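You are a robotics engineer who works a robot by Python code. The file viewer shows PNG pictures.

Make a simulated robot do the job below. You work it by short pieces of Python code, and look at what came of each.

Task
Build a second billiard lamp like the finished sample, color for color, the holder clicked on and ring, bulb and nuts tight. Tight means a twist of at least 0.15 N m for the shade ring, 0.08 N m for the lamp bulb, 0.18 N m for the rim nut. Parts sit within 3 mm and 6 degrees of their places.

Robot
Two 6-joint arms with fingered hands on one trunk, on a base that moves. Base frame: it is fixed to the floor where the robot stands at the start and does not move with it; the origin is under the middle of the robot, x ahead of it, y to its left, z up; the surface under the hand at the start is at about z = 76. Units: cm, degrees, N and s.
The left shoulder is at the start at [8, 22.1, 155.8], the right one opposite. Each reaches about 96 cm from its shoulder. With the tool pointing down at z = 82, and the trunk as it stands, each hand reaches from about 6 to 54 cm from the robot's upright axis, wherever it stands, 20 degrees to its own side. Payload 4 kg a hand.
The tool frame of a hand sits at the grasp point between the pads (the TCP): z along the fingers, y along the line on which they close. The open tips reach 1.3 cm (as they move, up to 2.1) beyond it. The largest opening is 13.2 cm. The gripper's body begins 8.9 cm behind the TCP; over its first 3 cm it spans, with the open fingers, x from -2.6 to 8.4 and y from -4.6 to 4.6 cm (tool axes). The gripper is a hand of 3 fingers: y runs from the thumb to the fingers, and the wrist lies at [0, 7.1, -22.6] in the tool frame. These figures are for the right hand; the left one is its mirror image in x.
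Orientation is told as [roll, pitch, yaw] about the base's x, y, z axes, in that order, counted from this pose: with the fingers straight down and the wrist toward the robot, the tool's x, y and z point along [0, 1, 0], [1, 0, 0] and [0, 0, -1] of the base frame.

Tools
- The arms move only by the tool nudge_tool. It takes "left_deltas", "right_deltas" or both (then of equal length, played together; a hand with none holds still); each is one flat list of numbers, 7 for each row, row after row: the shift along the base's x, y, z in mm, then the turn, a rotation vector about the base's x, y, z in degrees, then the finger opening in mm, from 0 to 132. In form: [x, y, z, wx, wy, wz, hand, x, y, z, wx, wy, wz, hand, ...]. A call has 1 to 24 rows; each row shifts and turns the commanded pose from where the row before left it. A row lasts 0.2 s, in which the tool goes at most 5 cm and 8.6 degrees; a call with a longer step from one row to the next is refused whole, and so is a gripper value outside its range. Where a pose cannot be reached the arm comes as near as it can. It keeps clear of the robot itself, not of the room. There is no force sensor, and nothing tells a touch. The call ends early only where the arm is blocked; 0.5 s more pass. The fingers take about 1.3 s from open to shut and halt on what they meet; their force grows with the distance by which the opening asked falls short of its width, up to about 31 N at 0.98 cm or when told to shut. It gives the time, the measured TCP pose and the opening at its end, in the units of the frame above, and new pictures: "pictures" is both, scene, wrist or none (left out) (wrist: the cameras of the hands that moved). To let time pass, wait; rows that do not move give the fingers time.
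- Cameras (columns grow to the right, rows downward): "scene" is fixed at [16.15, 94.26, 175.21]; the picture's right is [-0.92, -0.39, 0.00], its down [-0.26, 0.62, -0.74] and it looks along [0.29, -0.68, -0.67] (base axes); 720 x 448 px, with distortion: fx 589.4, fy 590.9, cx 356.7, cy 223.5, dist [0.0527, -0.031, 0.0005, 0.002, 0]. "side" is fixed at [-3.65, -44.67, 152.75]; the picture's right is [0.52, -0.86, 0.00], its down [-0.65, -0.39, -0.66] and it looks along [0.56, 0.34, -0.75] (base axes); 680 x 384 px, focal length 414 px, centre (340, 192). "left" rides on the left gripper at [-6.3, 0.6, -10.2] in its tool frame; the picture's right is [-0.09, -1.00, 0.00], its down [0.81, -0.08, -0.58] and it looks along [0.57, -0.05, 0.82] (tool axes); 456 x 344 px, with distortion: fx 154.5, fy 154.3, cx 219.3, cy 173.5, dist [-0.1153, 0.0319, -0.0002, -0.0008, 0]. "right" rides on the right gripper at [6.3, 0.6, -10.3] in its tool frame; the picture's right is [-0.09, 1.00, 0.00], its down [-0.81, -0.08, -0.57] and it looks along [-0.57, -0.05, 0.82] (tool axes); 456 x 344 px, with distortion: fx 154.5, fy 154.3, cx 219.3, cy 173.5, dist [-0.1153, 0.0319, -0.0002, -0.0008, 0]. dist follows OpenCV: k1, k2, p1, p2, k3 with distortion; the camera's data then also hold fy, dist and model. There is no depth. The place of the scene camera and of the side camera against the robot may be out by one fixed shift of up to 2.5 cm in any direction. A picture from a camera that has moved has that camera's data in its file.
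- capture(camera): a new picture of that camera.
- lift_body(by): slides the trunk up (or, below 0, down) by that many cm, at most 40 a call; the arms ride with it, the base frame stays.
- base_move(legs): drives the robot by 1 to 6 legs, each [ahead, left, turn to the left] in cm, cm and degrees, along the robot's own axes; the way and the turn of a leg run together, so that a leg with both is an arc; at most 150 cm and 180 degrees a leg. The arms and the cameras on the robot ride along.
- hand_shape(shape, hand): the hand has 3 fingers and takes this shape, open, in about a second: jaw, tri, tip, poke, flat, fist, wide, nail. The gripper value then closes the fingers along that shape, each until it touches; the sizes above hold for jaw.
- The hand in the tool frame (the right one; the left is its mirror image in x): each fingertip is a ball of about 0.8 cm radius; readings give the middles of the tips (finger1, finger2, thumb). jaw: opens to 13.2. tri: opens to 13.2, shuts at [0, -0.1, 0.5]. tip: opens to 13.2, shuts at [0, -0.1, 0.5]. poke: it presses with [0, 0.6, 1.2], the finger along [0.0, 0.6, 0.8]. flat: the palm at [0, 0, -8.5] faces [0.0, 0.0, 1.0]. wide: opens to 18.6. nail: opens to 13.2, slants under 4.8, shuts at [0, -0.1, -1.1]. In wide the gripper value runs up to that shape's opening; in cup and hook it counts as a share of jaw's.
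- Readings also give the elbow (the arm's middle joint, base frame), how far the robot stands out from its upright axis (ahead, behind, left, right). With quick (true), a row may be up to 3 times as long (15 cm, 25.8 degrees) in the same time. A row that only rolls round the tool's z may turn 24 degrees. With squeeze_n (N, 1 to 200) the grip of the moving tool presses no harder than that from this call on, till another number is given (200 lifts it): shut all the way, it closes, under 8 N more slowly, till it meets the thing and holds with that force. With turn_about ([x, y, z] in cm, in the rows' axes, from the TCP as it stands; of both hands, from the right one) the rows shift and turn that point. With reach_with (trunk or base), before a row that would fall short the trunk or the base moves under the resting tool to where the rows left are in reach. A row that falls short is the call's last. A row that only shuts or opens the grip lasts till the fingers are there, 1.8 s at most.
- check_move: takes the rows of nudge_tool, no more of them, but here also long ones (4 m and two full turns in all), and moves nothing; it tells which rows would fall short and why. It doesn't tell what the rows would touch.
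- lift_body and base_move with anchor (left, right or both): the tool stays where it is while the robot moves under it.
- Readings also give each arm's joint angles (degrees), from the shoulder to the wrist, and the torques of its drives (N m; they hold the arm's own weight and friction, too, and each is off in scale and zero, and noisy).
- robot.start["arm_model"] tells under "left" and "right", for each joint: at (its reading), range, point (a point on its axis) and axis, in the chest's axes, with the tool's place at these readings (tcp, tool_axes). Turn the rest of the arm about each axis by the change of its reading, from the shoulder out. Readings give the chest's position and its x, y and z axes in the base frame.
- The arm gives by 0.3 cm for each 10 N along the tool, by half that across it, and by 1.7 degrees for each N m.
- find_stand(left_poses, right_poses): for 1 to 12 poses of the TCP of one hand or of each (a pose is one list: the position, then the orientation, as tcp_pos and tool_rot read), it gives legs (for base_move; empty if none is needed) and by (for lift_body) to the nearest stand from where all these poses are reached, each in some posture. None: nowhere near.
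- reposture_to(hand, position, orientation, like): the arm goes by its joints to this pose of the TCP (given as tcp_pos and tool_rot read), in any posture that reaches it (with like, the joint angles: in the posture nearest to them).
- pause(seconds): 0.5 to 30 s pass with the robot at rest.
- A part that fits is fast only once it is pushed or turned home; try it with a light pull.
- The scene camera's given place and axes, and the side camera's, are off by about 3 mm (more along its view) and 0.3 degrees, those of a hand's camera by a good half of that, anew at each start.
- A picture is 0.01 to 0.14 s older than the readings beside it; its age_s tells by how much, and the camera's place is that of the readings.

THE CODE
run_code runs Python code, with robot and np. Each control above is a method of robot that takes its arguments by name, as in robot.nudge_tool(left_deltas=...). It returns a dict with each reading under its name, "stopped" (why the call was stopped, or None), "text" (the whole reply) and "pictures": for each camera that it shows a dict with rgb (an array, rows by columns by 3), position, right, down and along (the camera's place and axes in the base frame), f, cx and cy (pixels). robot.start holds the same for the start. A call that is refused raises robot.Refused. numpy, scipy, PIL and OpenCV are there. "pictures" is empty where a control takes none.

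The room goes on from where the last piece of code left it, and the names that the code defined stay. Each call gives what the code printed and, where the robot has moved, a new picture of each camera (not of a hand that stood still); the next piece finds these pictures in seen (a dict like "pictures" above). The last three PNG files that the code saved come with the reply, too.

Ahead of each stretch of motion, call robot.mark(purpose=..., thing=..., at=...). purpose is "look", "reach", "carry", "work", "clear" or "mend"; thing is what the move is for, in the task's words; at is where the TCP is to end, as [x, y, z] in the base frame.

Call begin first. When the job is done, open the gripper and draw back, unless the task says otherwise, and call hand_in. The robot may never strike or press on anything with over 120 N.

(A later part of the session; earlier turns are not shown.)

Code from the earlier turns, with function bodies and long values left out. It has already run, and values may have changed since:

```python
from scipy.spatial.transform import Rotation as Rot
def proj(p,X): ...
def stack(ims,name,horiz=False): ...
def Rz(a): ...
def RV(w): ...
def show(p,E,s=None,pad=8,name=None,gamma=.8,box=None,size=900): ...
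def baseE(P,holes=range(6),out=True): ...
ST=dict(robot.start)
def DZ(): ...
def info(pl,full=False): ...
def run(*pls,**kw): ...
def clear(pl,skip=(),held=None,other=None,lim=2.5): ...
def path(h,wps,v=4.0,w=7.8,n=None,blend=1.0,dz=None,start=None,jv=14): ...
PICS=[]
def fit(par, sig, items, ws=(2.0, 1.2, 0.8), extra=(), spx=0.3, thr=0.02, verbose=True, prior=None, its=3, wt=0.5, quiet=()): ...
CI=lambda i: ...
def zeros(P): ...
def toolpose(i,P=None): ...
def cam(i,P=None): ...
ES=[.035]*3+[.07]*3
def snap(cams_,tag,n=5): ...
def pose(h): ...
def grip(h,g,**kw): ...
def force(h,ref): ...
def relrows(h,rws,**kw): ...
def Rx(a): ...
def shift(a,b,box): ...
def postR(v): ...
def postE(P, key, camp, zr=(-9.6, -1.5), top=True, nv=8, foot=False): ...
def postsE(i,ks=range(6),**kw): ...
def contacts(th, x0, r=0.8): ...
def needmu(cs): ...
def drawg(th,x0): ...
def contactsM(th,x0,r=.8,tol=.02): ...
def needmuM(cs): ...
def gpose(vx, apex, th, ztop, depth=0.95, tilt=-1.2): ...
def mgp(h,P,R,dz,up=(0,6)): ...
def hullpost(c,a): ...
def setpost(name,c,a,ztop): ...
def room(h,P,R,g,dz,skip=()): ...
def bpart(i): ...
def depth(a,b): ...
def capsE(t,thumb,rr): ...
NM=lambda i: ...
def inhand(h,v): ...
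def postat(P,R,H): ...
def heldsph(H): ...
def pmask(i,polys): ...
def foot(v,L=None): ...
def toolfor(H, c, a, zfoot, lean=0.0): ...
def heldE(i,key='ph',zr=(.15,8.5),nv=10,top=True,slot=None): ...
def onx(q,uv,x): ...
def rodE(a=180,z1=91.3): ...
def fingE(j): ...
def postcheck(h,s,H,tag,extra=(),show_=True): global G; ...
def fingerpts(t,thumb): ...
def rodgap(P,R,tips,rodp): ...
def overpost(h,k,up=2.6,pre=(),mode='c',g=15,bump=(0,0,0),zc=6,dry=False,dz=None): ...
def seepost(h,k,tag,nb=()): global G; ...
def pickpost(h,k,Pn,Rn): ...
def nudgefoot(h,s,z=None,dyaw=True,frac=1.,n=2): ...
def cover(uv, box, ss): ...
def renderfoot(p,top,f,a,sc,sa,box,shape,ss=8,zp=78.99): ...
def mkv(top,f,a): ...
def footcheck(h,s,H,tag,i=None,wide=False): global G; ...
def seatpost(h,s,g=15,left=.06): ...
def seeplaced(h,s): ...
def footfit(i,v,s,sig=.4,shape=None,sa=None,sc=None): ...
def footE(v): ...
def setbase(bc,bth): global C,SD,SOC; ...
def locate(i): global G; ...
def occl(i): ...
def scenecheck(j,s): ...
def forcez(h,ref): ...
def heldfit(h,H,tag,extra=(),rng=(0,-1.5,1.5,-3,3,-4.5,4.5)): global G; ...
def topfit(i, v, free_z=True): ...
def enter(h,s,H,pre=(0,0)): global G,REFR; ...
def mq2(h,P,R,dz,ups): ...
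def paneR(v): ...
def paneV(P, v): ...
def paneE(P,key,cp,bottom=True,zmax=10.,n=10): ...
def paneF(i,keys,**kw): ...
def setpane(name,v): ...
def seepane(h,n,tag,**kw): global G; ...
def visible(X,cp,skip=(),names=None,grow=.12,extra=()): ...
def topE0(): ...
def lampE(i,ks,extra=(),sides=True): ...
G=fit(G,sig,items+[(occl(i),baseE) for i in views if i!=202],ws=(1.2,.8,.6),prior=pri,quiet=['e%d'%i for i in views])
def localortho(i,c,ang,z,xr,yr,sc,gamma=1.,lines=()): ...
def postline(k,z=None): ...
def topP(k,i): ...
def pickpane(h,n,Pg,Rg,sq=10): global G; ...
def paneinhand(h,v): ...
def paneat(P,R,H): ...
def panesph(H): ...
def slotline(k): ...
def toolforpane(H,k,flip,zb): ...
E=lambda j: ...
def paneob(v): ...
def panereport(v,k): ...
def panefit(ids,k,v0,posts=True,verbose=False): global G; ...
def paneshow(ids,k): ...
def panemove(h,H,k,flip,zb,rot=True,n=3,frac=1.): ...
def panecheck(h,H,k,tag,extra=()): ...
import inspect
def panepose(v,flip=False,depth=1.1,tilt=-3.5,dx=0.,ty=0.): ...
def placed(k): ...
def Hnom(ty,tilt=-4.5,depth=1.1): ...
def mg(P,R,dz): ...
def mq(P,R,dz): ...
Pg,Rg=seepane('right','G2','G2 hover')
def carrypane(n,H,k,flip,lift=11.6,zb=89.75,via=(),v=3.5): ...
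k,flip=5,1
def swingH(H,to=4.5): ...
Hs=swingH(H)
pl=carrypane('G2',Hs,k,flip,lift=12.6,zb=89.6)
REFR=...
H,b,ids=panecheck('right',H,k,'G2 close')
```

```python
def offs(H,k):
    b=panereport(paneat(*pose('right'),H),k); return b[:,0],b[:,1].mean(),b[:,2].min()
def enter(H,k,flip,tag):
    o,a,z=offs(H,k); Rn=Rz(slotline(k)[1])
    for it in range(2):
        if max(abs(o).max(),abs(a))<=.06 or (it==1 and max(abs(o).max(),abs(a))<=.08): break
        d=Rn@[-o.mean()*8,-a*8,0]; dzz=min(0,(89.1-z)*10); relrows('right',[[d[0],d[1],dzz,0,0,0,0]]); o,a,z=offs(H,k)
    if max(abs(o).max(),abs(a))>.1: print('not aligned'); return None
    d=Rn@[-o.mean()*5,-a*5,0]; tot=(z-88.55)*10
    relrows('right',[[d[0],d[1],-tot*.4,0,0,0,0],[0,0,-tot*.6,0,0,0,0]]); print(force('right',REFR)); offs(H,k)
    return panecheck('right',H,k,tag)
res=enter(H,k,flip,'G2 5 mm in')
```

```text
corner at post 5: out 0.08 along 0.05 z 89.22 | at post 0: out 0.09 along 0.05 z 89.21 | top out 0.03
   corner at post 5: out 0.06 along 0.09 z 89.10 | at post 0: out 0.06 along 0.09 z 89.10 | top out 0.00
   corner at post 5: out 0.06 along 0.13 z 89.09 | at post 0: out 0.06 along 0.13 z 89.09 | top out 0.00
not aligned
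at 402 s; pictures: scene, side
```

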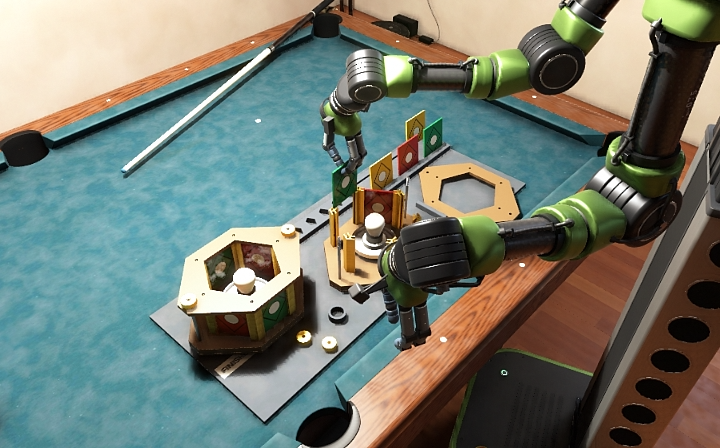

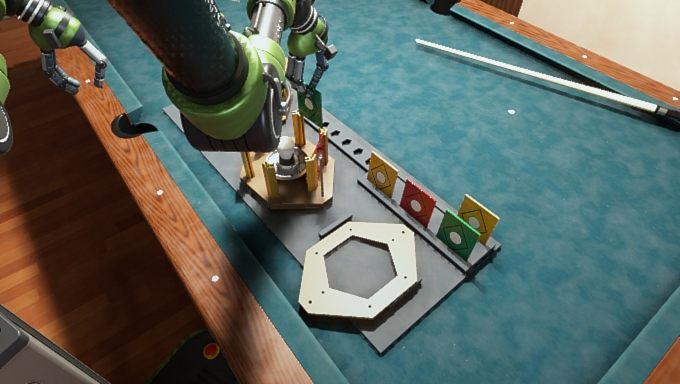

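```python
print(pose('right')[0],ST['right_tool_rot'],ST['right_joint angles'])
H,b,ids=panecheck('right',H,k,'G2 close 2')
for j in (219,220,221): print(PICS[j]['st']['right_tcp_pos'],PICS[j]['st']['right_tool_rot'],PICS[j]['st']['right_joint angles'],G['e%d'%j].round(2))
```

```text
[58.45  1.78 98.17] [0.1, -3.7, 165.6] [-29.3, 20.9, 0.0, 73.6, -26.3, -68.6, -132.2]
pics [(221, 'right')]
pane [5.8220e+01 1.6800e+00 1.6507e+02 2.0000e-02 2.2000e-01 9.9030e+01] change [-0.   -0.02 -0.09  0.07 -0.13  0.  ]
   corner at post 5: out 0.02 along 0.01 z 89.09 | at post 0: out 0.03 along 0.01 z 89.08 | top out -0.01
[58.27, 1.61, 98.67] [-0.1, -4.7, 165.5] [-28.9, 21.1, 0.0, 74.4, -24.9, -70.0, -133.3] [ 0.02 -0.03 -0.01  0.01  0.01  0.03]
[58.46, 1.65, 98.26] [0.2, -3.7, 165.6] [-29.3, 21.0, 0.0, 73.8, -26.2, -68.9, -132.3] [ 0.03  0.01  0.02  0.03  0.   -0.02]
[58.45, 1.78, 98.17] [0.1, -3.7, 165.6] [-29.3, 20.9, 0.0, 73.6, -26.3, -68.6, -132.2] [-0.02 -0.03 -0.02 -0.05  0.02 -0.02]
at 402 s; pictures: a.png
```

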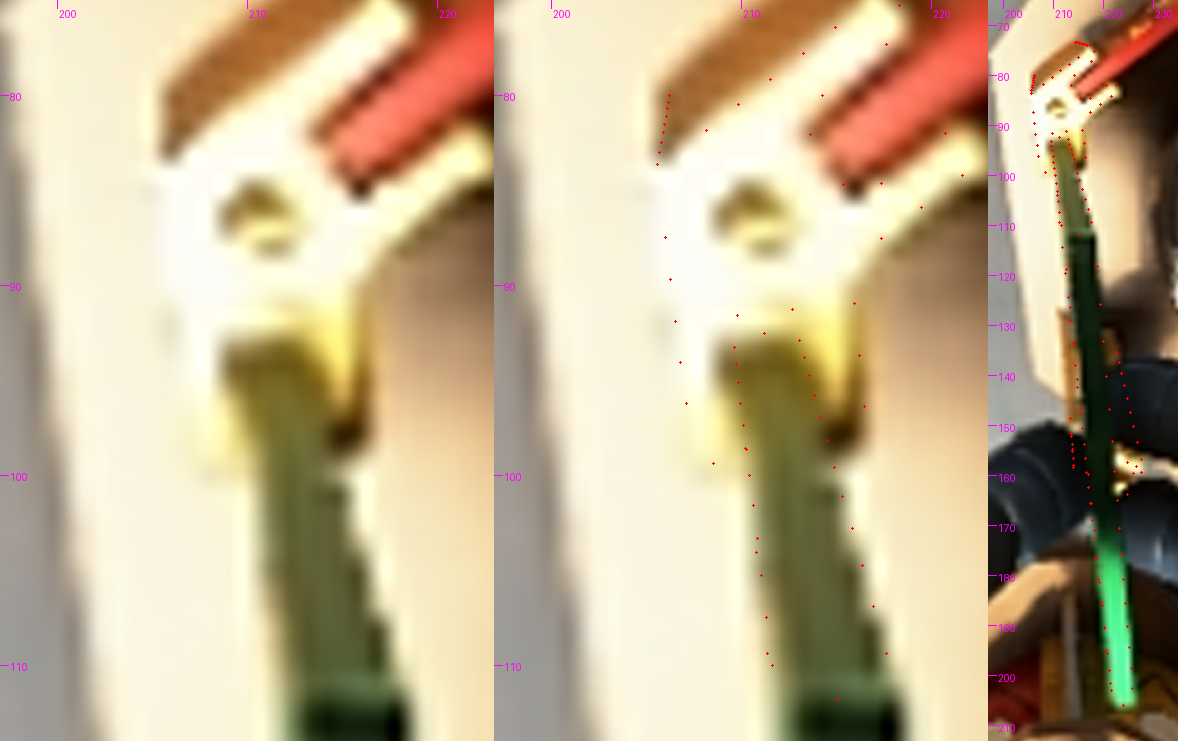

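```python
def enter(H,k,b,tag):
    o,a,z=b[:,0].mean(),b[:,1].mean(),b[:,2].min(); d=Rz(slotline(k)[1])@[-o*7,-a*7,0]; tot=(z-88.55)*10
    relrows('right',[[d[0],d[1],-.3,0,0,0,0],[0,0,-tot*.4,0,0,0,0],[0,0,-tot*.6+.3,0,0,0,0]]); print(force('right',REFR))
    return panecheck('right',H,k,tag)
def slide(H,k,z):
    # z: height of the pane's bottom now
    rest=(z-79.0)*10
    relrows('right',[[0,0,-d,0,0,0,0] for d in (5,8,9)]); f=force('right',REFR); print(f)
    if forcez('right',REFR)>4: print('blocked'); return False
    r=rest-22-3; prof=np.array([7,11,12,12,12,10,7,4.]); prof*=r/prof.sum()
    relrows('right',[[0,0,-d,0,0,0,0] for d in prof]); print(force('right',REFR),paneat(*pose('right'),H).round(2))
    if forcez('right',REFR)>4: print('touch'); return False
    zt=paneat(*pose('right'),H)[5]; d=np.clip((zt-88.84)*10,2,6)
    relrows('right',[[0,0,-d*.55,0,0,0,0],[0,0,-d*.45,0,0,0,0]]); print(force('right',REFR),paneat(*pose('right'),H).round(2)); return True
H2,b2,ids=enter(H,k,b,'G2 5 mm in')
if forcez('right',REFR)<3 and b2[:,2].max()<88.8: print(slide(H,k,b2[:,2].mean()))
```

```text
F [ 1.4 -0.  -1.7] M [0.15 0.18 0.1 ] dtq [-0.58  0.07  0.54 -0.2  -0.16  0.  ]
pics [(222, 'right')]
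pane [ 58.05   1.62 165.23   0.     0.51  98.52] change [-0.    0.    0.17  0.02  0.26 -0.02]
   corner at post 5: out -0.07 along -0.09 z 88.57 | at post 0: out -0.08 along -0.09 z 88.57 | top out -0.16
F [-0.7 -0.7 -0.2] M [ 0.26 -0.03  0.11] dtq [-0.4   1.25 -0.45 -0.22  0.    0.02]
F [-0.6 -0.6  0.5] M [ 0.2  -0.09  0.11] dtq [-0.26  1.08 -0.96 -0.08 -0.09  0.03] [5.8160e+01 1.6400e+00 1.6516e+02 5.0000e-02 1.7000e-01 8.9260e+01]
F [-1.7 -0.9  4.3] M [ 0.1  -0.25  0.06] dtq [ 0.04  0.   -2.21  0.21  0.01  0.07] [5.8060e+01 1.5500e+00 1.6496e+02 5.0000e-02 3.7000e-01 8.8960e+01]
True
at 407 s; pictures: scene, right, side, a.png
```

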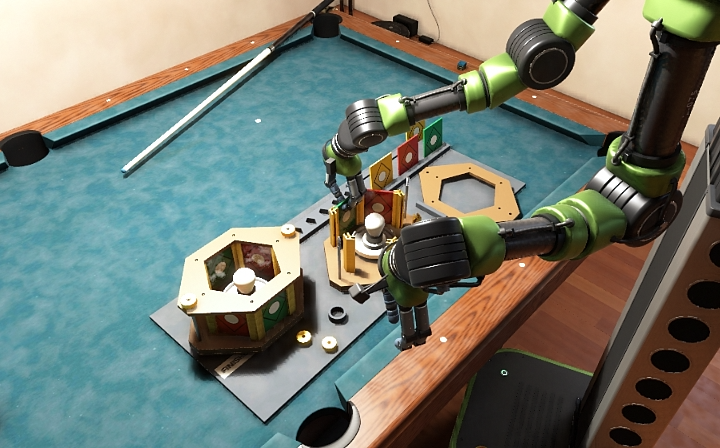

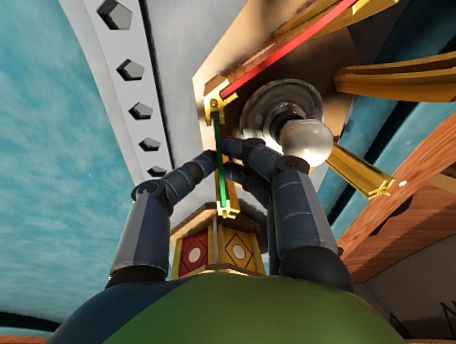

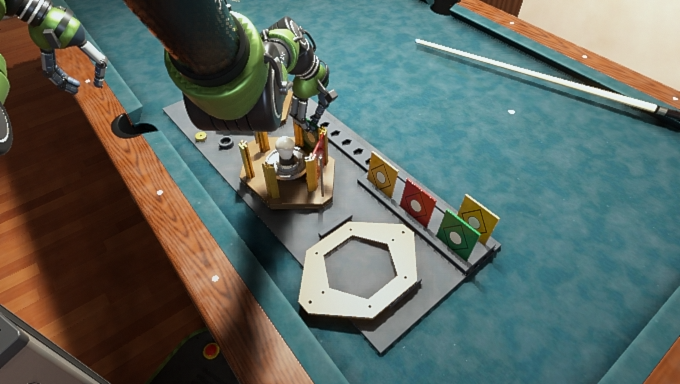

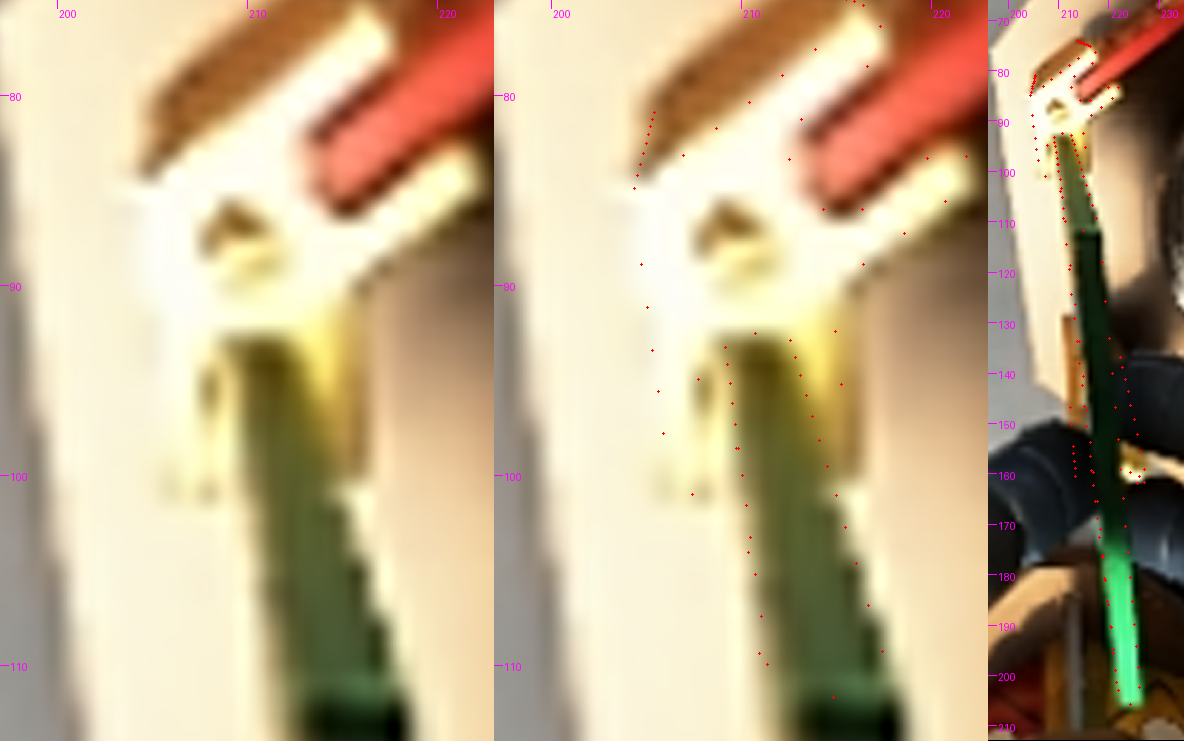

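```python
setpane('w5',placed(5))
for ty in (22,25):
    Hh=Hnom(ty); print(ty,[mq(*toolforpane(Hh,2,0,zb),DZ()) for zb in (91,89,79)])
Pg,Rg=panepose(G['nG1'],ty=25,depth=1.25); up=paneR(G['nG1'])@[0,0,1.]
P,R=pose('right')
pl=path('right',[(P+[0,0,3.6],R,20,'c',2.),(Pg+up*3.0,Rg,20,'c',None,[0,0,1.5])],v=4,start=(P,R,np.array(ST['right_joint angles']),20)); info(pl,True); clear(pl)
print(mq(Pg,Rg,DZ()))
```

```text
22 [(18, 80), (21, 76), (35, 53)]
25 [(17, 76), (19, 73), (34, 48)]
right 15 rows; max step 38.0 mm 2.3 deg min margin 4 max dq 5 end q [   9.   10.    0.   71.  -31.  -56. -168.] max tilt 27
   [58.2  1.6 88.1] [  0.  -3. 165.] 20 [ -29.   25.    0.   51.  -32.  -52. -121.]
   [58.2  1.6 88.6] [  0.  -3. 165.] 20 [ -29.   24.    0.   52.  -31.  -53. -122.]
   [58.2  1.5 89.9] [  0.  -4. 165.] 20 [ -29.   23.    0.   56.  -30.  -56. -124.]
   [58.   0.4 91.3] [  1.  -4. 165.] 20 [ -29.   22.    0.   61.  -29.  -59. -127.]
   [57.5 -2.4 91.9] [  3.  -4. 165.] 20 [ -26.   19.    0.   66.  -28.  -61. -131.]
   [56.8 -6.1 92. ] [  5.  -5. 165.] 20 [ -23.   17.    0.   70.  -28.  -63. -135.]
   [56.1 -9.8 92.1] [  7.  -5. 164.] 20 [ -20.   14.    0.   73.  -27.  -64. -140.]
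   [ 55.4 -13.5  92. ] [  9.  -6. 164.] 20 [ -17.   13.    0.   75.  -27.  -65. -144.]
   [ 54.8 -17.1  91.8] [ 11.  -7. 163.] 20 [ -14.   11.    0.   77.  -27.  -65. -148.]
   [ 54.1 -20.8  91.6] [ 14.  -7. 163.] 20 [ -10.   10.    0.   78.  -27.  -64. -151.]
   [ 53.4 -24.5  91.2] [ 16.  -8. 162.] 20 [  -6.    9.    0.   78.  -28.  -64. -155.]
   [ 52.7 -28.2  90.8] [ 18.  -8. 161.] 20 [  -3.    9.    0.   77.  -28.  -62. -159.]
   [ 52.  -31.8  90.2] [ 21.  -9. 161.] 20 [   1.    9.    0.   76.  -29.  -60. -162.]
   [ 51.3 -35.5  89.6] [ 23.  -9. 160.] 20 [   5.    9.    0.   74.  -30.  -58. -165.]
   [ 50.8 -38.2  89. ] [ 25. -10. 160.] 20 [   8.    9.    0.   72.  -30.  -56. -167.]
   [ 50.7 -39.2  88.8] [ 25. -10. 160.] 20 [   9.   10.    0.   71.  -31.  -56. -168.]
  clear right {'bulb2': (2.0, 'finger', 0), 's5': (1.6, 'finger', 1), 's0': (1.8, 'finger', 0), 'w5': (0.8, 'finger', 0), 's5pin': (1.4, 'finger', 4), 'w4': (1.8, 'finger', 4), 'R1': (2.1, 'finger', 12), 'G1': (1.2, 'finger', 15), 'Y2': (2.3, 'finger', 15)}
(8, 64)
at 407 s; pictures: none, as the robot has not moved
```

```python
robot.mark(purpose='clear',thing='green pane',at=[58.2,1.6,91.7])
grip('right',20)
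robot.mark(purpose='reach',thing='green pane',at=[float(x) for x in Pg])
P,R=pose('right')
pl=path('right',[(P+[0,0,3.9],R,20,'c',2.),(Pg+up*3.0,Rg,20,'c',None,[0,0,1.5])],v=4)
if run(pl): Pg,Rg=seepane('right','G1','G1 hover',ty=25,depth=1.25); print(ST['right_joint angles'])
```

```text
right width 2.03 tips [[1.21, 1.7, 0.56], [-1.3, 1.78, 0.47], [0.01, -1.9, 0.39]] tcp [58.2, 1.67, 87.86] [0.1, -3.5, 165.5]
  right at [ 50.61 -39.05  88.82] [25.1, -9.7, 159.4] err [-0.05  0.14 -0.03] [ 0.1 -0.  -0.1] w 2.07
pics [(223, 'right')]
n,med: 21:0.27
   nG1 [ 50.27 -39.25 161.2   -0.    -6.5   86.72] +- [0.02 0.04 0.28 0.1  1.   0.04]
to go (tool) [-1.1  -0.3   2.78] [-0.2  0.   0.3]
[9.1, 9.5, 0.0, 71.1, -30.6, -55.5, -167.7]
at 413 s; pictures: scene, right, side, a.png
```

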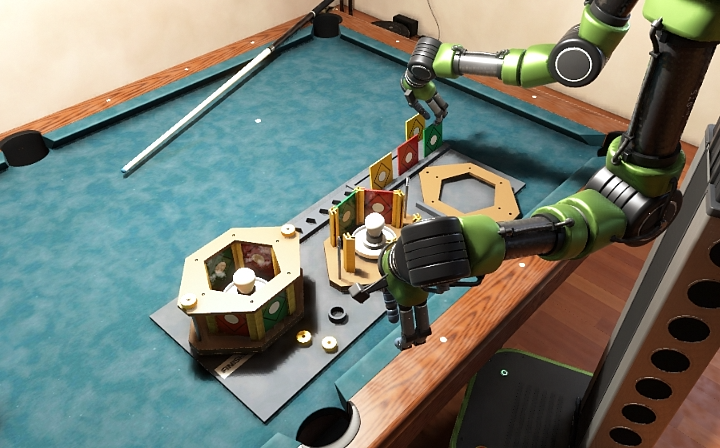

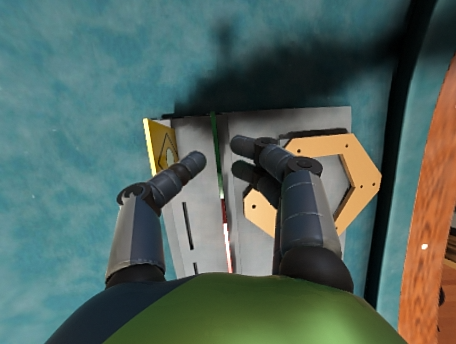

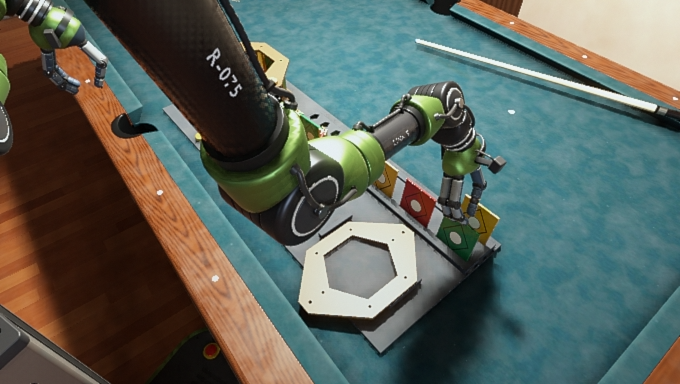

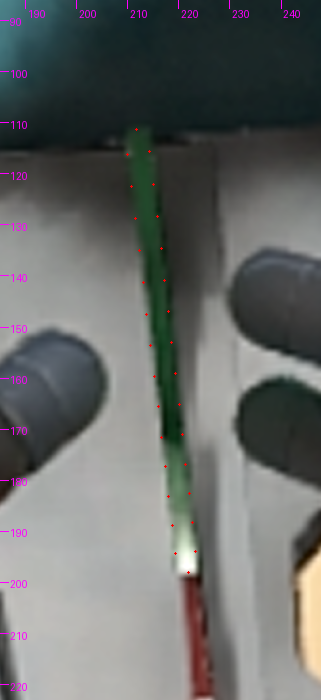

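```python
H=pickpane('right','G1',Pg,Rg); print(H[0].round(2),H[1].round(3),ST['right_joint angles'])
k,flip=2,0
def swingH(H,d):
    # the pane swings about its own width by d degrees, about the pinch
    c=np.array([0,.15,.45]); ax=H[1][:,1]*np.sign(H[1][0,1]); D=RV(ax*d); return c+D@(H[0]-c),D@H[1]
Hs=swingH(H,.9)
P,R=pose('right'); up=paneR(G['nG1'])@[0,0,1.]; Pt,Rt=toolforpane(Hs,k,flip,89.75)
wps=[(P+up*2.,R,0,'c',1.6),(P+up*7,Rz(-7)@R,0,'c',3),(P+up*12.8+[-1,0,0],Rz(-11)@R,0,'c',3.5),(Pt+[0,0,3.2],Rt,0,'c',4),(Pt,Rt,0,'c',1.3)]
pl=path('right',wps); info(pl,True); clear(pl,held=panesph(H))
```

```text
right at [ 50.57 -39.22  85.99] [25.4, -9.7, 159.7] err [ 0.21 -0.14  0.12] [-0.2  0.1  0. ] w 2.07
  right width 0.17 tips [[1.2, 0.95, 0.45], [-1.18, 0.97, 0.47], [0.02, -0.71, 0.38]] tcp [50.52, -39.24, 85.94] [25.4, -9.7, 159.7]
pics [(224, 'right')]
n,med: 38:0.14
   nG1 [ 50.35 -39.28 160.93  -0.    -6.23  86.73] +- [0.01 0.03 0.12 0.1  0.17 0.04]
[ 0.41  0.26 -0.65] [[-0.005  0.905  0.426]
 [ 0.998 -0.022  0.059]
 [ 0.063  0.425 -0.903]] [9.3, 11.0, 0.0, 63.9, -33.1, -50.5, -164.3]
right 21 rows; max step 39.3 mm 3.5 deg min margin 6 max dq 6 end q [ -51.   19.    0.   75.  -42.  -96. -128.] max tilt 27
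   [ 50.5 -39.2  85.9] [ 25. -10. 160.] 0 [   9.   11.    0.   64.  -33.  -51. -164.]
   [ 50.5 -39.3  86.3] [ 25. -10. 160.] 0 [   9.   11.    0.   65.  -33.  -51. -165.]
   [ 50.7 -39.3  87.7] [ 25. -10. 159.] 0 [   9.   10.    0.   68.  -32.  -54. -166.]
   [ 50.9 -39.4  90.1] [ 25. -10. 157.] 0 [   9.   11.    0.   72.  -32.  -59. -166.]
   [ 51.1 -39.5  93.1] [ 25. -10. 153.] 0 [   9.   11.    0.   77.  -31.  -65. -166.]
   [ 51.  -39.5  96.3] [ 25. -10. 150.] 0 [   9.   11.    0.   82.  -31.  -71. -166.]
   [ 50.6 -37.9  98.4] [ 25.  -9. 150.] 0 [   7.   10.    0.   87.  -32.  -75. -166.]
   [ 49.9 -34.5  99. ] [ 25.  -9. 150.] 0 [   3.    8.    0.   90.  -33.  -78. -163.]
   [ 49.2 -30.7  99.3] [ 25.  -9. 152.] 0 [  -2.    6.    0.   93.  -34.  -81. -160.]
   [ 48.5 -26.8  99.6] [ 25.  -8. 153.] 0 [  -8.    5.    0.   95.  -35.  -83. -157.]
   [ 47.8 -23.   99.9] [ 25.  -8. 154.] 0 [ -14.    5.    0.   96.  -37.  -86. -154.]
   [ 47.1 -19.1 100.2] [ 25.  -7. 156.] 0 [ -19.    5.    0.   96.  -38.  -88. -150.]
   [ 46.4 -15.3 100.5] [ 25.  -7. 157.] 0 [ -25.    6.    0.   96.  -39.  -91. -147.]
   [ 45.7 -11.4 100.8] [ 25.  -6. 158.] 0 [ -30.    7.    0.   94.  -40.  -93. -144.]
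   [ 45.   -7.6 101.1] [ 25.  -6. 160.] 0 [ -35.    9.    0.   92.  -41.  -95. -141.]
   [ 44.3  -3.7 101.4] [ 25.  -5. 161.] 0 [ -40.   11.    0.   90.  -42.  -97. -138.]
   [ 43.6   0.2 101.7] [ 25.  -5. 162.] 0 [ -45.   14.    0.   86.  -42.  -99. -135.]
   [ 43.    3.7 101.9] [ 25.  -5. 164.] 0 [ -48.   17.    0.   82.  -43. -100. -133.]
   [ 42.6   5.6 101.4] [ 25.  -4. 164.] 0 [ -50.   19.    0.   79.  -43.  -99. -131.]
   [ 42.6   5.9 100.2] [ 25.  -4. 164.] 0 [ -51.   19.    0.   77.  -43.  -98. -129.]
   [42.6  5.9 99.3] [ 25.  -4. 164.] 0 [ -51.   19.    0.   75.  -42.  -97. -128.]
   [42.6  5.9 98.9] [ 25.  -4. 164.] 0 [ -51.   19.    0.   75.  -42.  -96. -128.]
  clear right {'tray': (-0.1, 'held', 0), 'Y2': (0.9, 'finger', 0), 'prack': (-1.2, 'held', 0), 'rodR': (0.6, 'held', 13), 's2pin': (0.3, 'held', 21), 's3pin': (0.3, 'held', 21), 's2': (0.6, 'held', 21), 's3': (0.6, 'held', 21)}
at 416 s; pictures: scene, right, side, b.png
```

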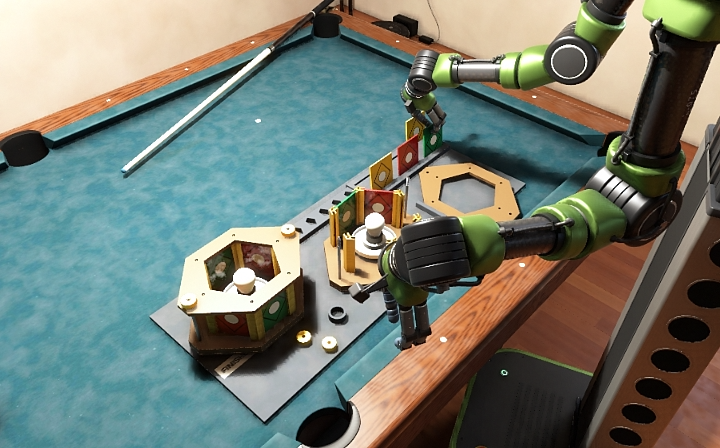

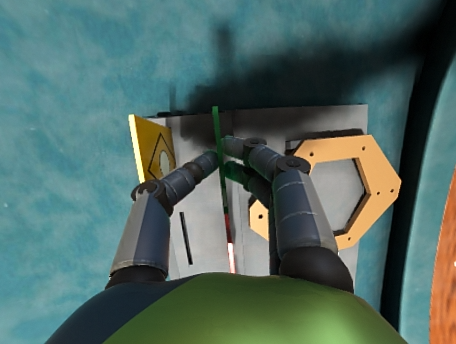

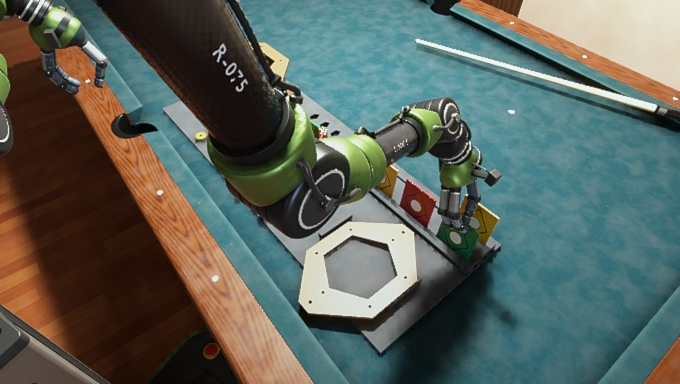

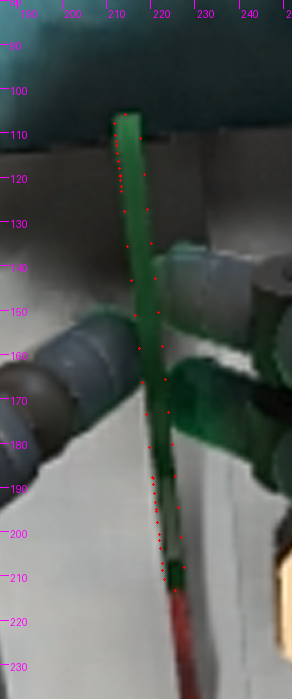

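```python
Hs=swingH(H,.6); Pt,Rt=toolforpane(Hs,k,flip,89.65)
wps=[(P+up*2.,R,0,'c',1.6),(P+up*7,Rz(-7)@R,0,'c',3),(P+up*12.8+[-1,0,0],Rz(-11)@R,0,'c',3.5),(Pt+[0,0,2.8],Rt,0,'c',4,[-2.5,0,1.8]),(Pt,Rt,0,'c',1.3)]
pl=path('right',wps); info(pl); clear(pl,held=panesph(H))
robot.mark(purpose='carry',thing='green pane',at=[float(x) for x in toolforpane(Hs,k,flip,79)[0]])
if run(pl,squeeze_n=10):
    REFR=dict(ST); H,b,ids=panecheck('right',Hs,k,'G1 hover over slots')
```

```text
right 21 rows; max step 40.5 mm 3.5 deg min margin 6 max dq 6 end q [ -51.   19.    0.   74.  -43.  -96. -127.] max tilt 27
  clear right {'tray': (-0.1, 'held', 0), 'Y2': (0.9, 'finger', 0), 'prack': (-1.2, 'held', 0), 's2pin': (0.3, 'held', 21), 's3pin': (0.3, 'held', 21), 's2': (0.5, 'held', 21), 's3': (0.5, 'held', 21)}
  right at [42.53  5.98 98.88] [25.4, -4.2, 164.5] err [-0.04  0.08  0.06] [-0.1  0.2  0.1] w 0.05
pics [(225, 'right')]
pane [ 4.2270e+01  5.9400e+00  1.6611e+02  1.0000e-02 -1.4000e-01  9.9700e+01] change [ 0.    0.02  0.36 -0.05  0.05 -0.  ]
   corner at post 2: out 0.13 along -0.05 z 89.75 | at post 3: out 0.07 along -0.05 z 89.75 | top out 0.08
at 421 s; pictures: scene, right, side, a.png
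```

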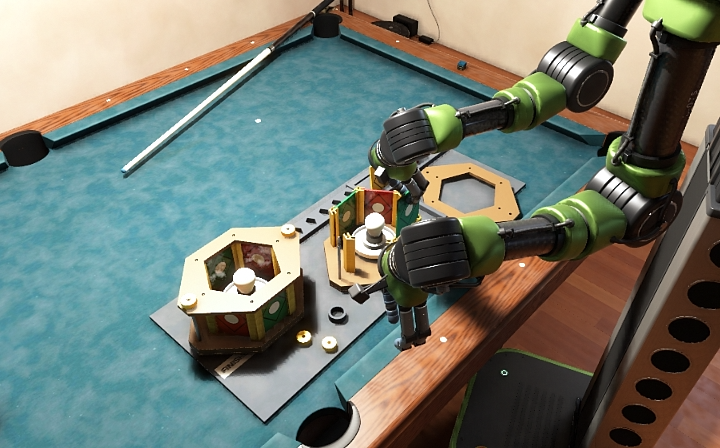

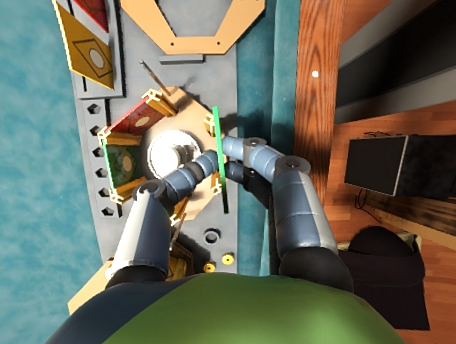

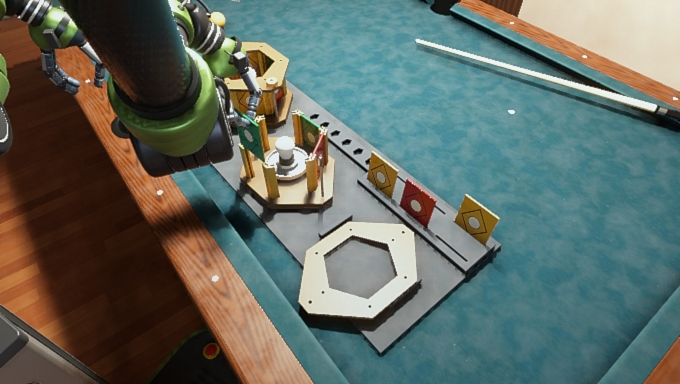

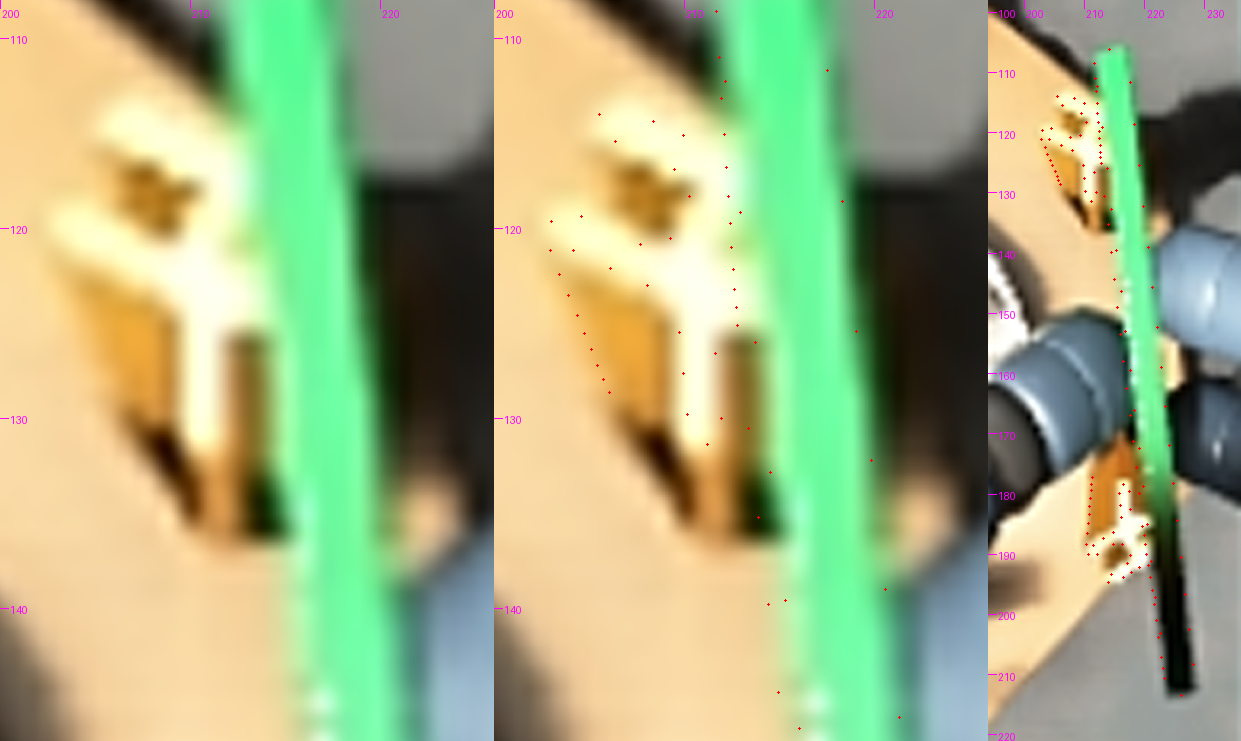

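```python
ids2=snap(['side','left','scene'],'G1 hover extra'); locate(ids2[1])
ims=[]
for j in ids2:
    E=np.vstack([paneF(j,['nq'],n=8)(G),lampE(j,(2,3),extra=[paneob(G['nq'])])(G)])
    uv=proj(cam(j),np.array([[42.3,5.9,91]]))[0]; r=32
    ims.append(show(cam(j),E,box=(uv[0]-r*.7,uv[1]-r*1.2,uv[0]+r*.7,uv[1]+r*1.2),size=760))
stack(ims,'a.png',True)
```

```text
pics [(226, 'side'), (227, 'left'), (228, 'scene')]
at 421 s; pictures: a.png
```

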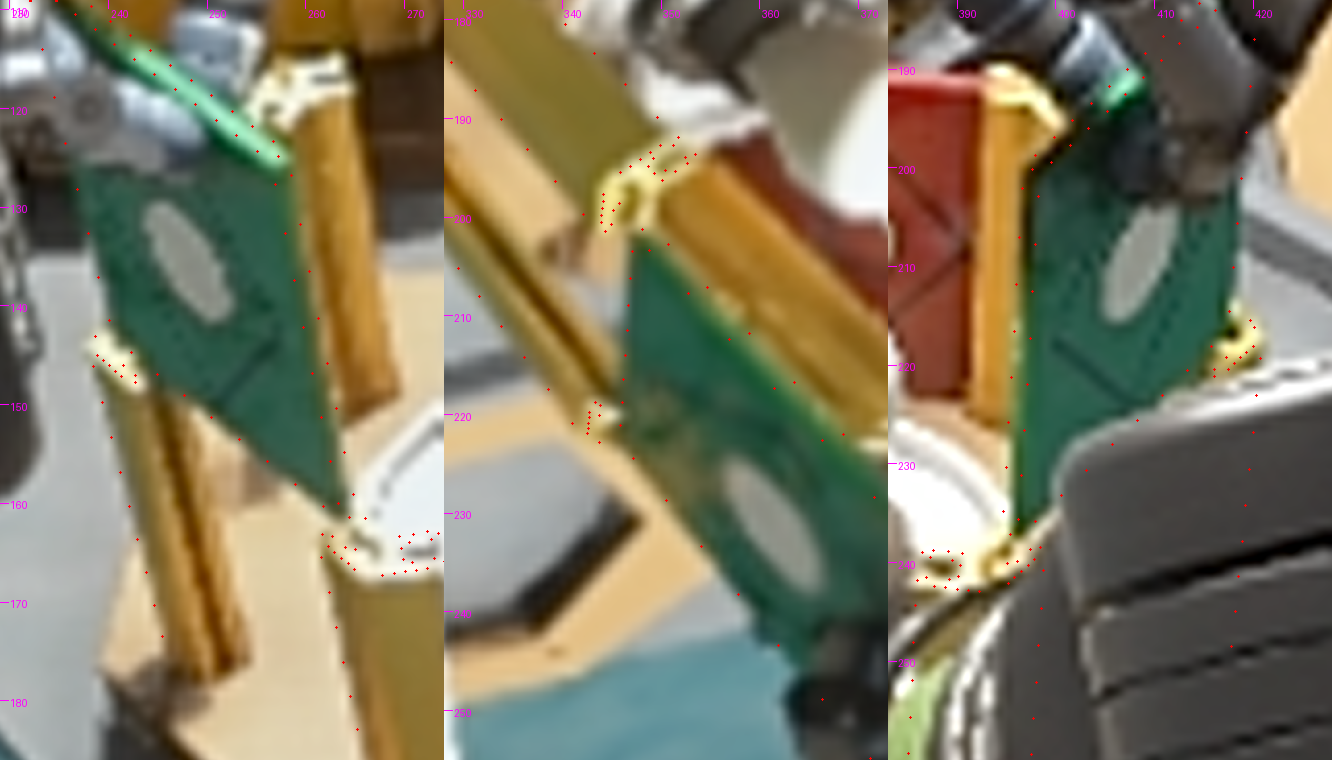

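```python
def panecheck3(H,k,tag,others=('side','left'),ids=None):
    global G
    ids=ids or snap(['right']+list(others),tag)
    for j in ids:
        if PICS[j]['cam'] in('left','right'): locate(j)
    v0=paneat(*toolpose(ids[0]),H); G['nq']=v0.copy(); ex=[paneob(v0)]; i=ids[0]
    items=[(CI(i),paneF(i,['nq'],n=12,bottom=False,zmax=.01)),(CI(i),lampE(i,range(6),extra=ex)),(occl(i),baseE)]
    sig={'nq':[.15,.15,1.5,1.,3.,.1],'e%d'%i:ES}
    for j in ids[1:]:
        items+=[(CI(j),paneF(j,['nq'],n=12)),(CI(j),lampE(j,range(6),extra=ex),.6)]
        c=PICS[j]['cam']
        if c=='left': sig['e%d'%j]=np.array(ES)*1.5
        else: sig['cD' if c=='side' else 'cS']=[.05]*3+[.03]*3
    Q=fit(G,sig,items,ws=(1.3,1.,.7,.6),verbose=True,prior={**zeros(G),'nq':v0},quiet=('cD','cS'))
    for kk in sig:
        if kk not in('cD','cS'): G[kk]=Q[kk]
    print('change',(G['nq']-v0).round(2)); b=panereport(G['nq'],k); ims=[]
    for j in ids:
        E=np.vstack([paneF(j,['nq'],n=8)(G),lampE(j,(k,(k+1)%6),extra=[paneob(G['nq'])])(G)])
        uv=proj(cam(j,Q),np.array([np.r_[G['nq'][:2],91]]))[0]; r=30 if j!=i else 45
        ims.append(show(cam(j,Q),E,box=(uv[0]-r*.7,uv[1]-r*1.2,uv[0]+r*.7,uv[1]+r*1.2),size=760))
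    stack(ims,'a.png',True)
    return paneinhand('right',G['nq']),b,ids
_=panecheck3(H,k,'',ids=[225,226]); _=panecheck3(H,k,'',ids=[225,227]); H3,b,ids=panecheck3(H,k,'',ids=[225,226,227])
```

```text
n,med: 31:0.14 156:0.30 29:0.25 74:0.17 165:0.28
   nq [ 42.3    5.98 165.96   0.33  -0.45  99.92] +- [0.02 0.03 0.12 0.45 0.2  0.04]
   e225 [-0.01  0.01  0.02  0.04  0.05  0.02] +- [0.01 0.02 0.02 0.05 0.05 0.05]
change [ 0.02  0.04 -0.11  0.32 -0.32  0.22]
   corner at post 2: out 0.16 along -0.04 z 89.95 | at post 3: out 0.12 along -0.04 z 89.99 | top out 0.06
n,med: 45:0.07 152:0.28 29:0.23 65:0.13 180:0.27
   nq [ 42.26   5.93 165.95   0.19  -0.64  99.71] +- [0.02 0.03 0.09 0.28 0.19 0.03]
   e225 [-0.03  0.01  0.03  0.03 -0.    0.04] +- [0.01 0.02 0.02 0.05 0.05 0.05]
   e227 [ 0.05 -0.05  0.03 -0.12 -0.01  0.04] +- [0.04 0.04 0.04 0.06 0.06 0.06]
change [-0.02 -0.01 -0.12  0.17 -0.5   0.  ]
   corner at post 2: out 0.22 along -0.00 z 89.75 | at post 3: out 0.18 along -0.00 z 89.77 | top out 0.09
n,med: 45:0.10 156:0.28 31:0.22 75:0.31 161:0.21 63:0.14 173:0.21
   nq [ 42.28   5.94 165.95   0.36  -0.53  99.78] +- [0.01 0.03 0.09 0.24 0.14 0.02]
   e225 [-0.01  0.02  0.03  0.04  0.04  0.04] +- [0.01 0.02 0.02 0.05 0.05 0.05]
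   e227 [ 0.06 -0.05  0.06 -0.18  0.02  0.06] +- [0.04 0.04 0.04 0.06 0.06 0.06]
change [ 0.    0.   -0.12  0.34 -0.4   0.08]
   corner at post 2: out 0.18 along 0.01 z 89.80 | at post 3: out 0.14 along 0.01 z 89.86 | top out 0.07
at 421 s; pictures: a.png
```

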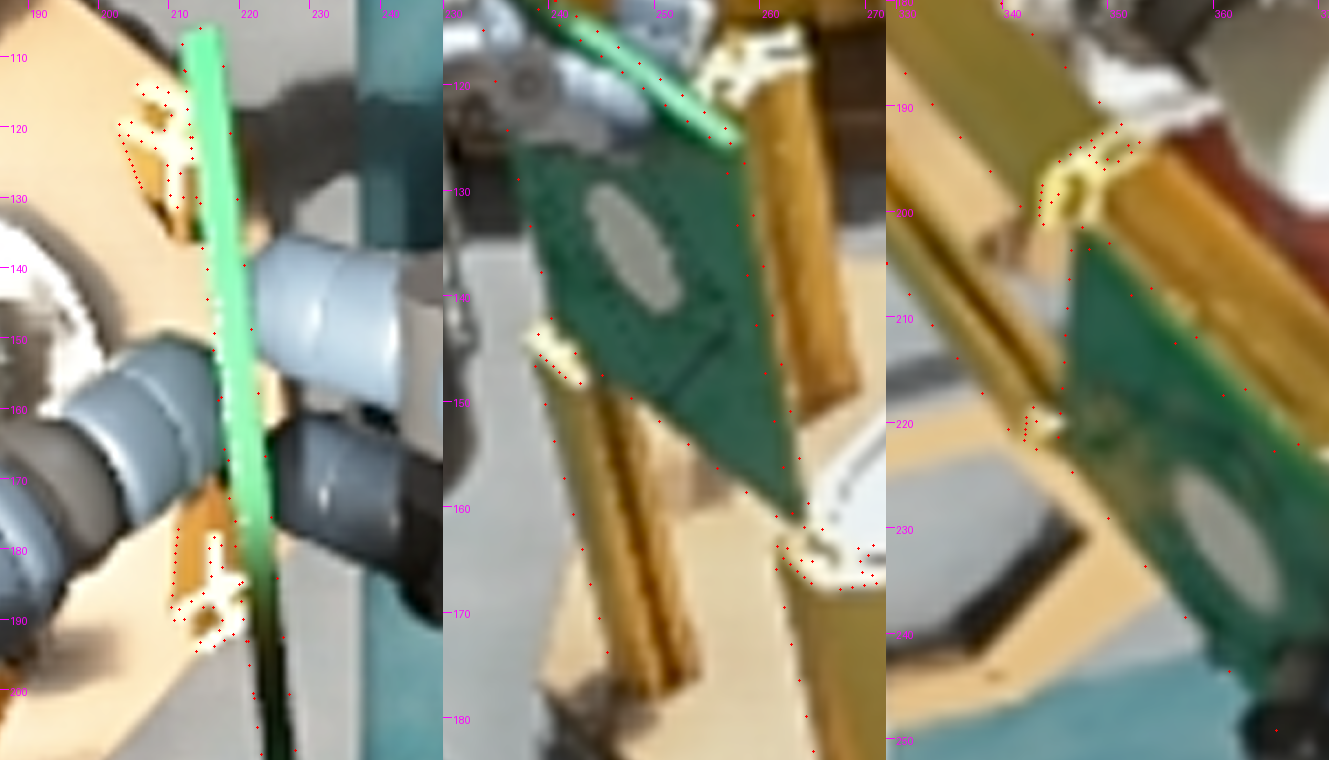

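```python
H=H3
panemove('right',H,k,flip,89.2,rot=False,n=2,frac=.9)
H3,b,ids=panecheck3(H,k,'G1 close')
print(H3[0].round(2),H[0].round(2),np.degrees(Rot.from_matrix(H3[1]@H[1].T).as_rotvec()).round(2))
```

```text
shift [ 1.4 -0.3 -6.3] [ 0.   -0.   -0.26]
pics [(229, 'right'), (230, 'side'), (231, 'left')]
n,med: 42:0.09 147:0.23 29:0.24 65:0.35 169:0.24 55:0.16 166:0.20
   nq [ 42.44   5.8  166.03   0.82  -0.47  99.15] +- [0.02 0.03 0.09 0.3  0.15 0.03]
   e229 [0.06 0.03 0.04 0.05 0.   0.08] +- [0.01 0.02 0.02 0.05 0.05 0.05]
   e231 [ 0.05 -0.04  0.06 -0.18 -0.01  0.05] +- [0.04 0.04 0.04 0.06 0.06 0.06]
change [0.06 0.03 0.04 0.45 0.04 0.07]
   corner at post 2: out -0.01 along 0.19 z 89.15 | at post 3: out -0.06 along 0.18 z 89.26 | top out -0.12
[ 0.41  0.28 -0.79] [ 0.41  0.28 -0.72] [0.07 0.45 0.07]
at 422 s; pictures: scene, right, side, a.png
```

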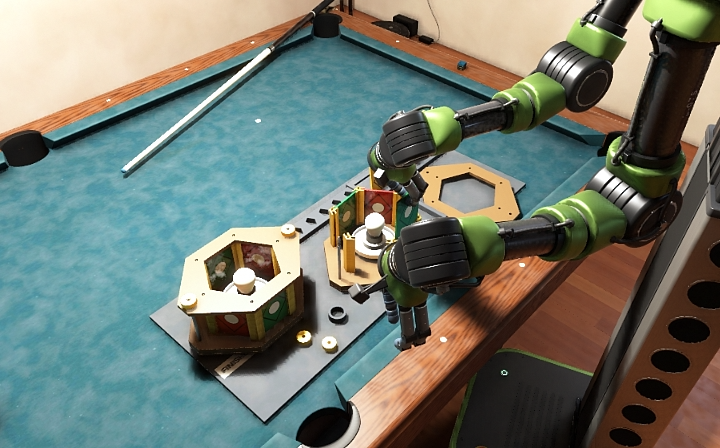

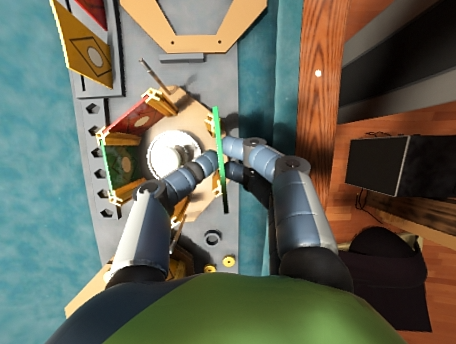

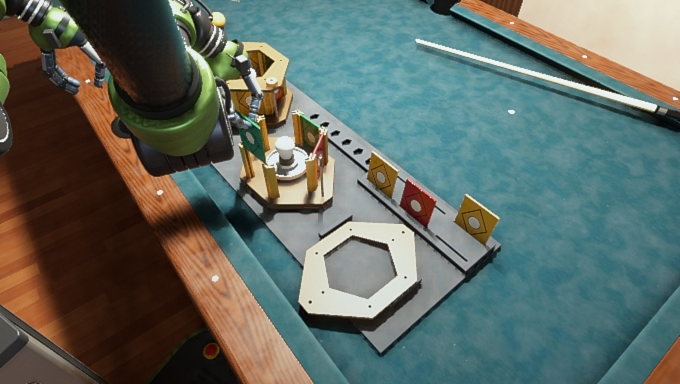

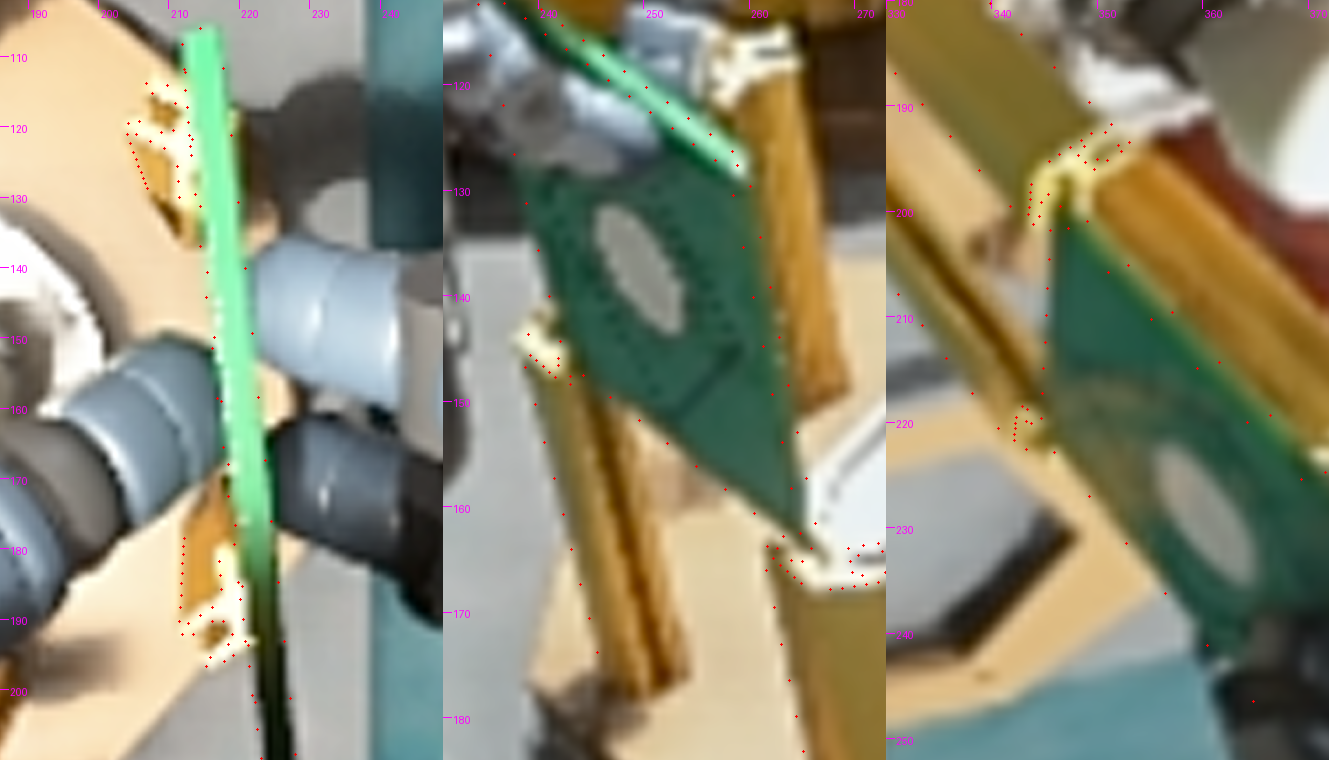

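```python
src=inspect.getsource(panecheck3).replace("sig={'nq':[.15,.15,1.5,1.,3.,.1],","sig={'nq':sg,").replace("ids=None):","ids=None,sg=(.1,.1,1.,.2,1.5,.04)):")
exec(src)
Ho=swingH(Hs,.35); print(paneat(*toolpose(229),Ho).round(2))
for ii in ([229,230],[229,231],[229,230,231]): H3,b,ids=panecheck3(Ho,k,'',ids=ii)
_=panecheck3(Ho,k,'',ids=[229,231],sg=(.1,.1,1.,1,1.5,.04))
```

```text
[4.2410e+01 5.7400e+00 1.6587e+02 6.0000e-02 1.3000e-01 9.9030e+01]
n,med: 43:0.06 149:0.23 29:0.24 49:0.35 168:0.26
   nq [4.2420e+01 5.7700e+00 1.6597e+02 4.0000e-02 3.1000e-01 9.9040e+01] +- [0.02 0.03 0.09 0.19 0.23 0.03]
   e229 [ 0.06  0.04  0.04  0.04 -0.01  0.06] +- [0.01 0.02 0.02 0.05 0.05 0.05]
change [ 0.06  0.03  0.13 -0.03  0.14  0.03]
   corner at post 2: out -0.14 along 0.08 z 89.09 | at post 3: out -0.18 along 0.08 z 89.10 | top out -0.11
n,med: 43:0.07 144:0.23 28:0.25 54:0.15 173:0.32
   nq [ 4.240e+01  5.770e+00  1.660e+02  1.300e-01 -6.300e-01  9.902e+01] +- [0.02 0.03 0.09 0.18 0.2  0.02]
   e229 [ 0.04  0.04  0.04  0.04 -0.03  0.06] +- [0.01 0.02 0.02 0.05 0.05 0.05]
   e231 [ 0.04 -0.03  0.03 -0.05 -0.1  -0.02] +- [0.04 0.04 0.04 0.06 0.06 0.06]
change [ 0.04  0.03  0.16  0.06 -0.8   0.01]
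   corner at post 2: out 0.04 along 0.10 z 89.07 | at post 3: out -0.01 along 0.10 z 89.08 | top out -0.09
n,med: 43:0.06 148:0.23 29:0.24 58:0.38 170:0.26 51:0.14 169:0.27
   nq [ 4.2430e+01  5.7500e+00  1.6601e+02  1.6000e-01 -3.6000e-01  9.9070e+01] +- [0.02 0.03 0.09 0.17 0.16 0.02]
   e229 [0.07 0.03 0.04 0.05 0.01 0.08] +- [0.01 0.02 0.02 0.05 0.05 0.05]
   e231 [ 0.04 -0.05  0.03 -0.12 -0.09  0.03] +- [0.04 0.04 0.04 0.06 0.06 0.06]
change [ 0.07  0.01  0.17  0.09 -0.52  0.06]
   corner at post 2: out -0.04 along 0.12 z 89.11 | at post 3: out -0.08 along 0.12 z 89.13 | top out -0.12
n,med: 43:0.06 143:0.24 29:0.25 55:0.15 176:0.31
   nq [ 42.41   5.77 166.     0.39  -0.58  99.02] +- [0.02 0.03 0.09 0.35 0.2  0.02]
   e229 [ 0.04  0.04  0.04  0.04 -0.03  0.06] +- [0.01 0.02 0.02 0.05 0.05 0.05]
   e231 [ 0.03 -0.03  0.02 -0.06 -0.1  -0.01] +- [0.04 0.04 0.04 0.06 0.06 0.06]
change [ 0.05  0.03  0.16  0.32 -0.75  0.01]
   corner at post 2: out 0.03 along 0.14 z 89.05 | at post 3: out -0.02 along 0.14 z 89.10 | top out -0.10
at 422 s; pictures: a.png
```

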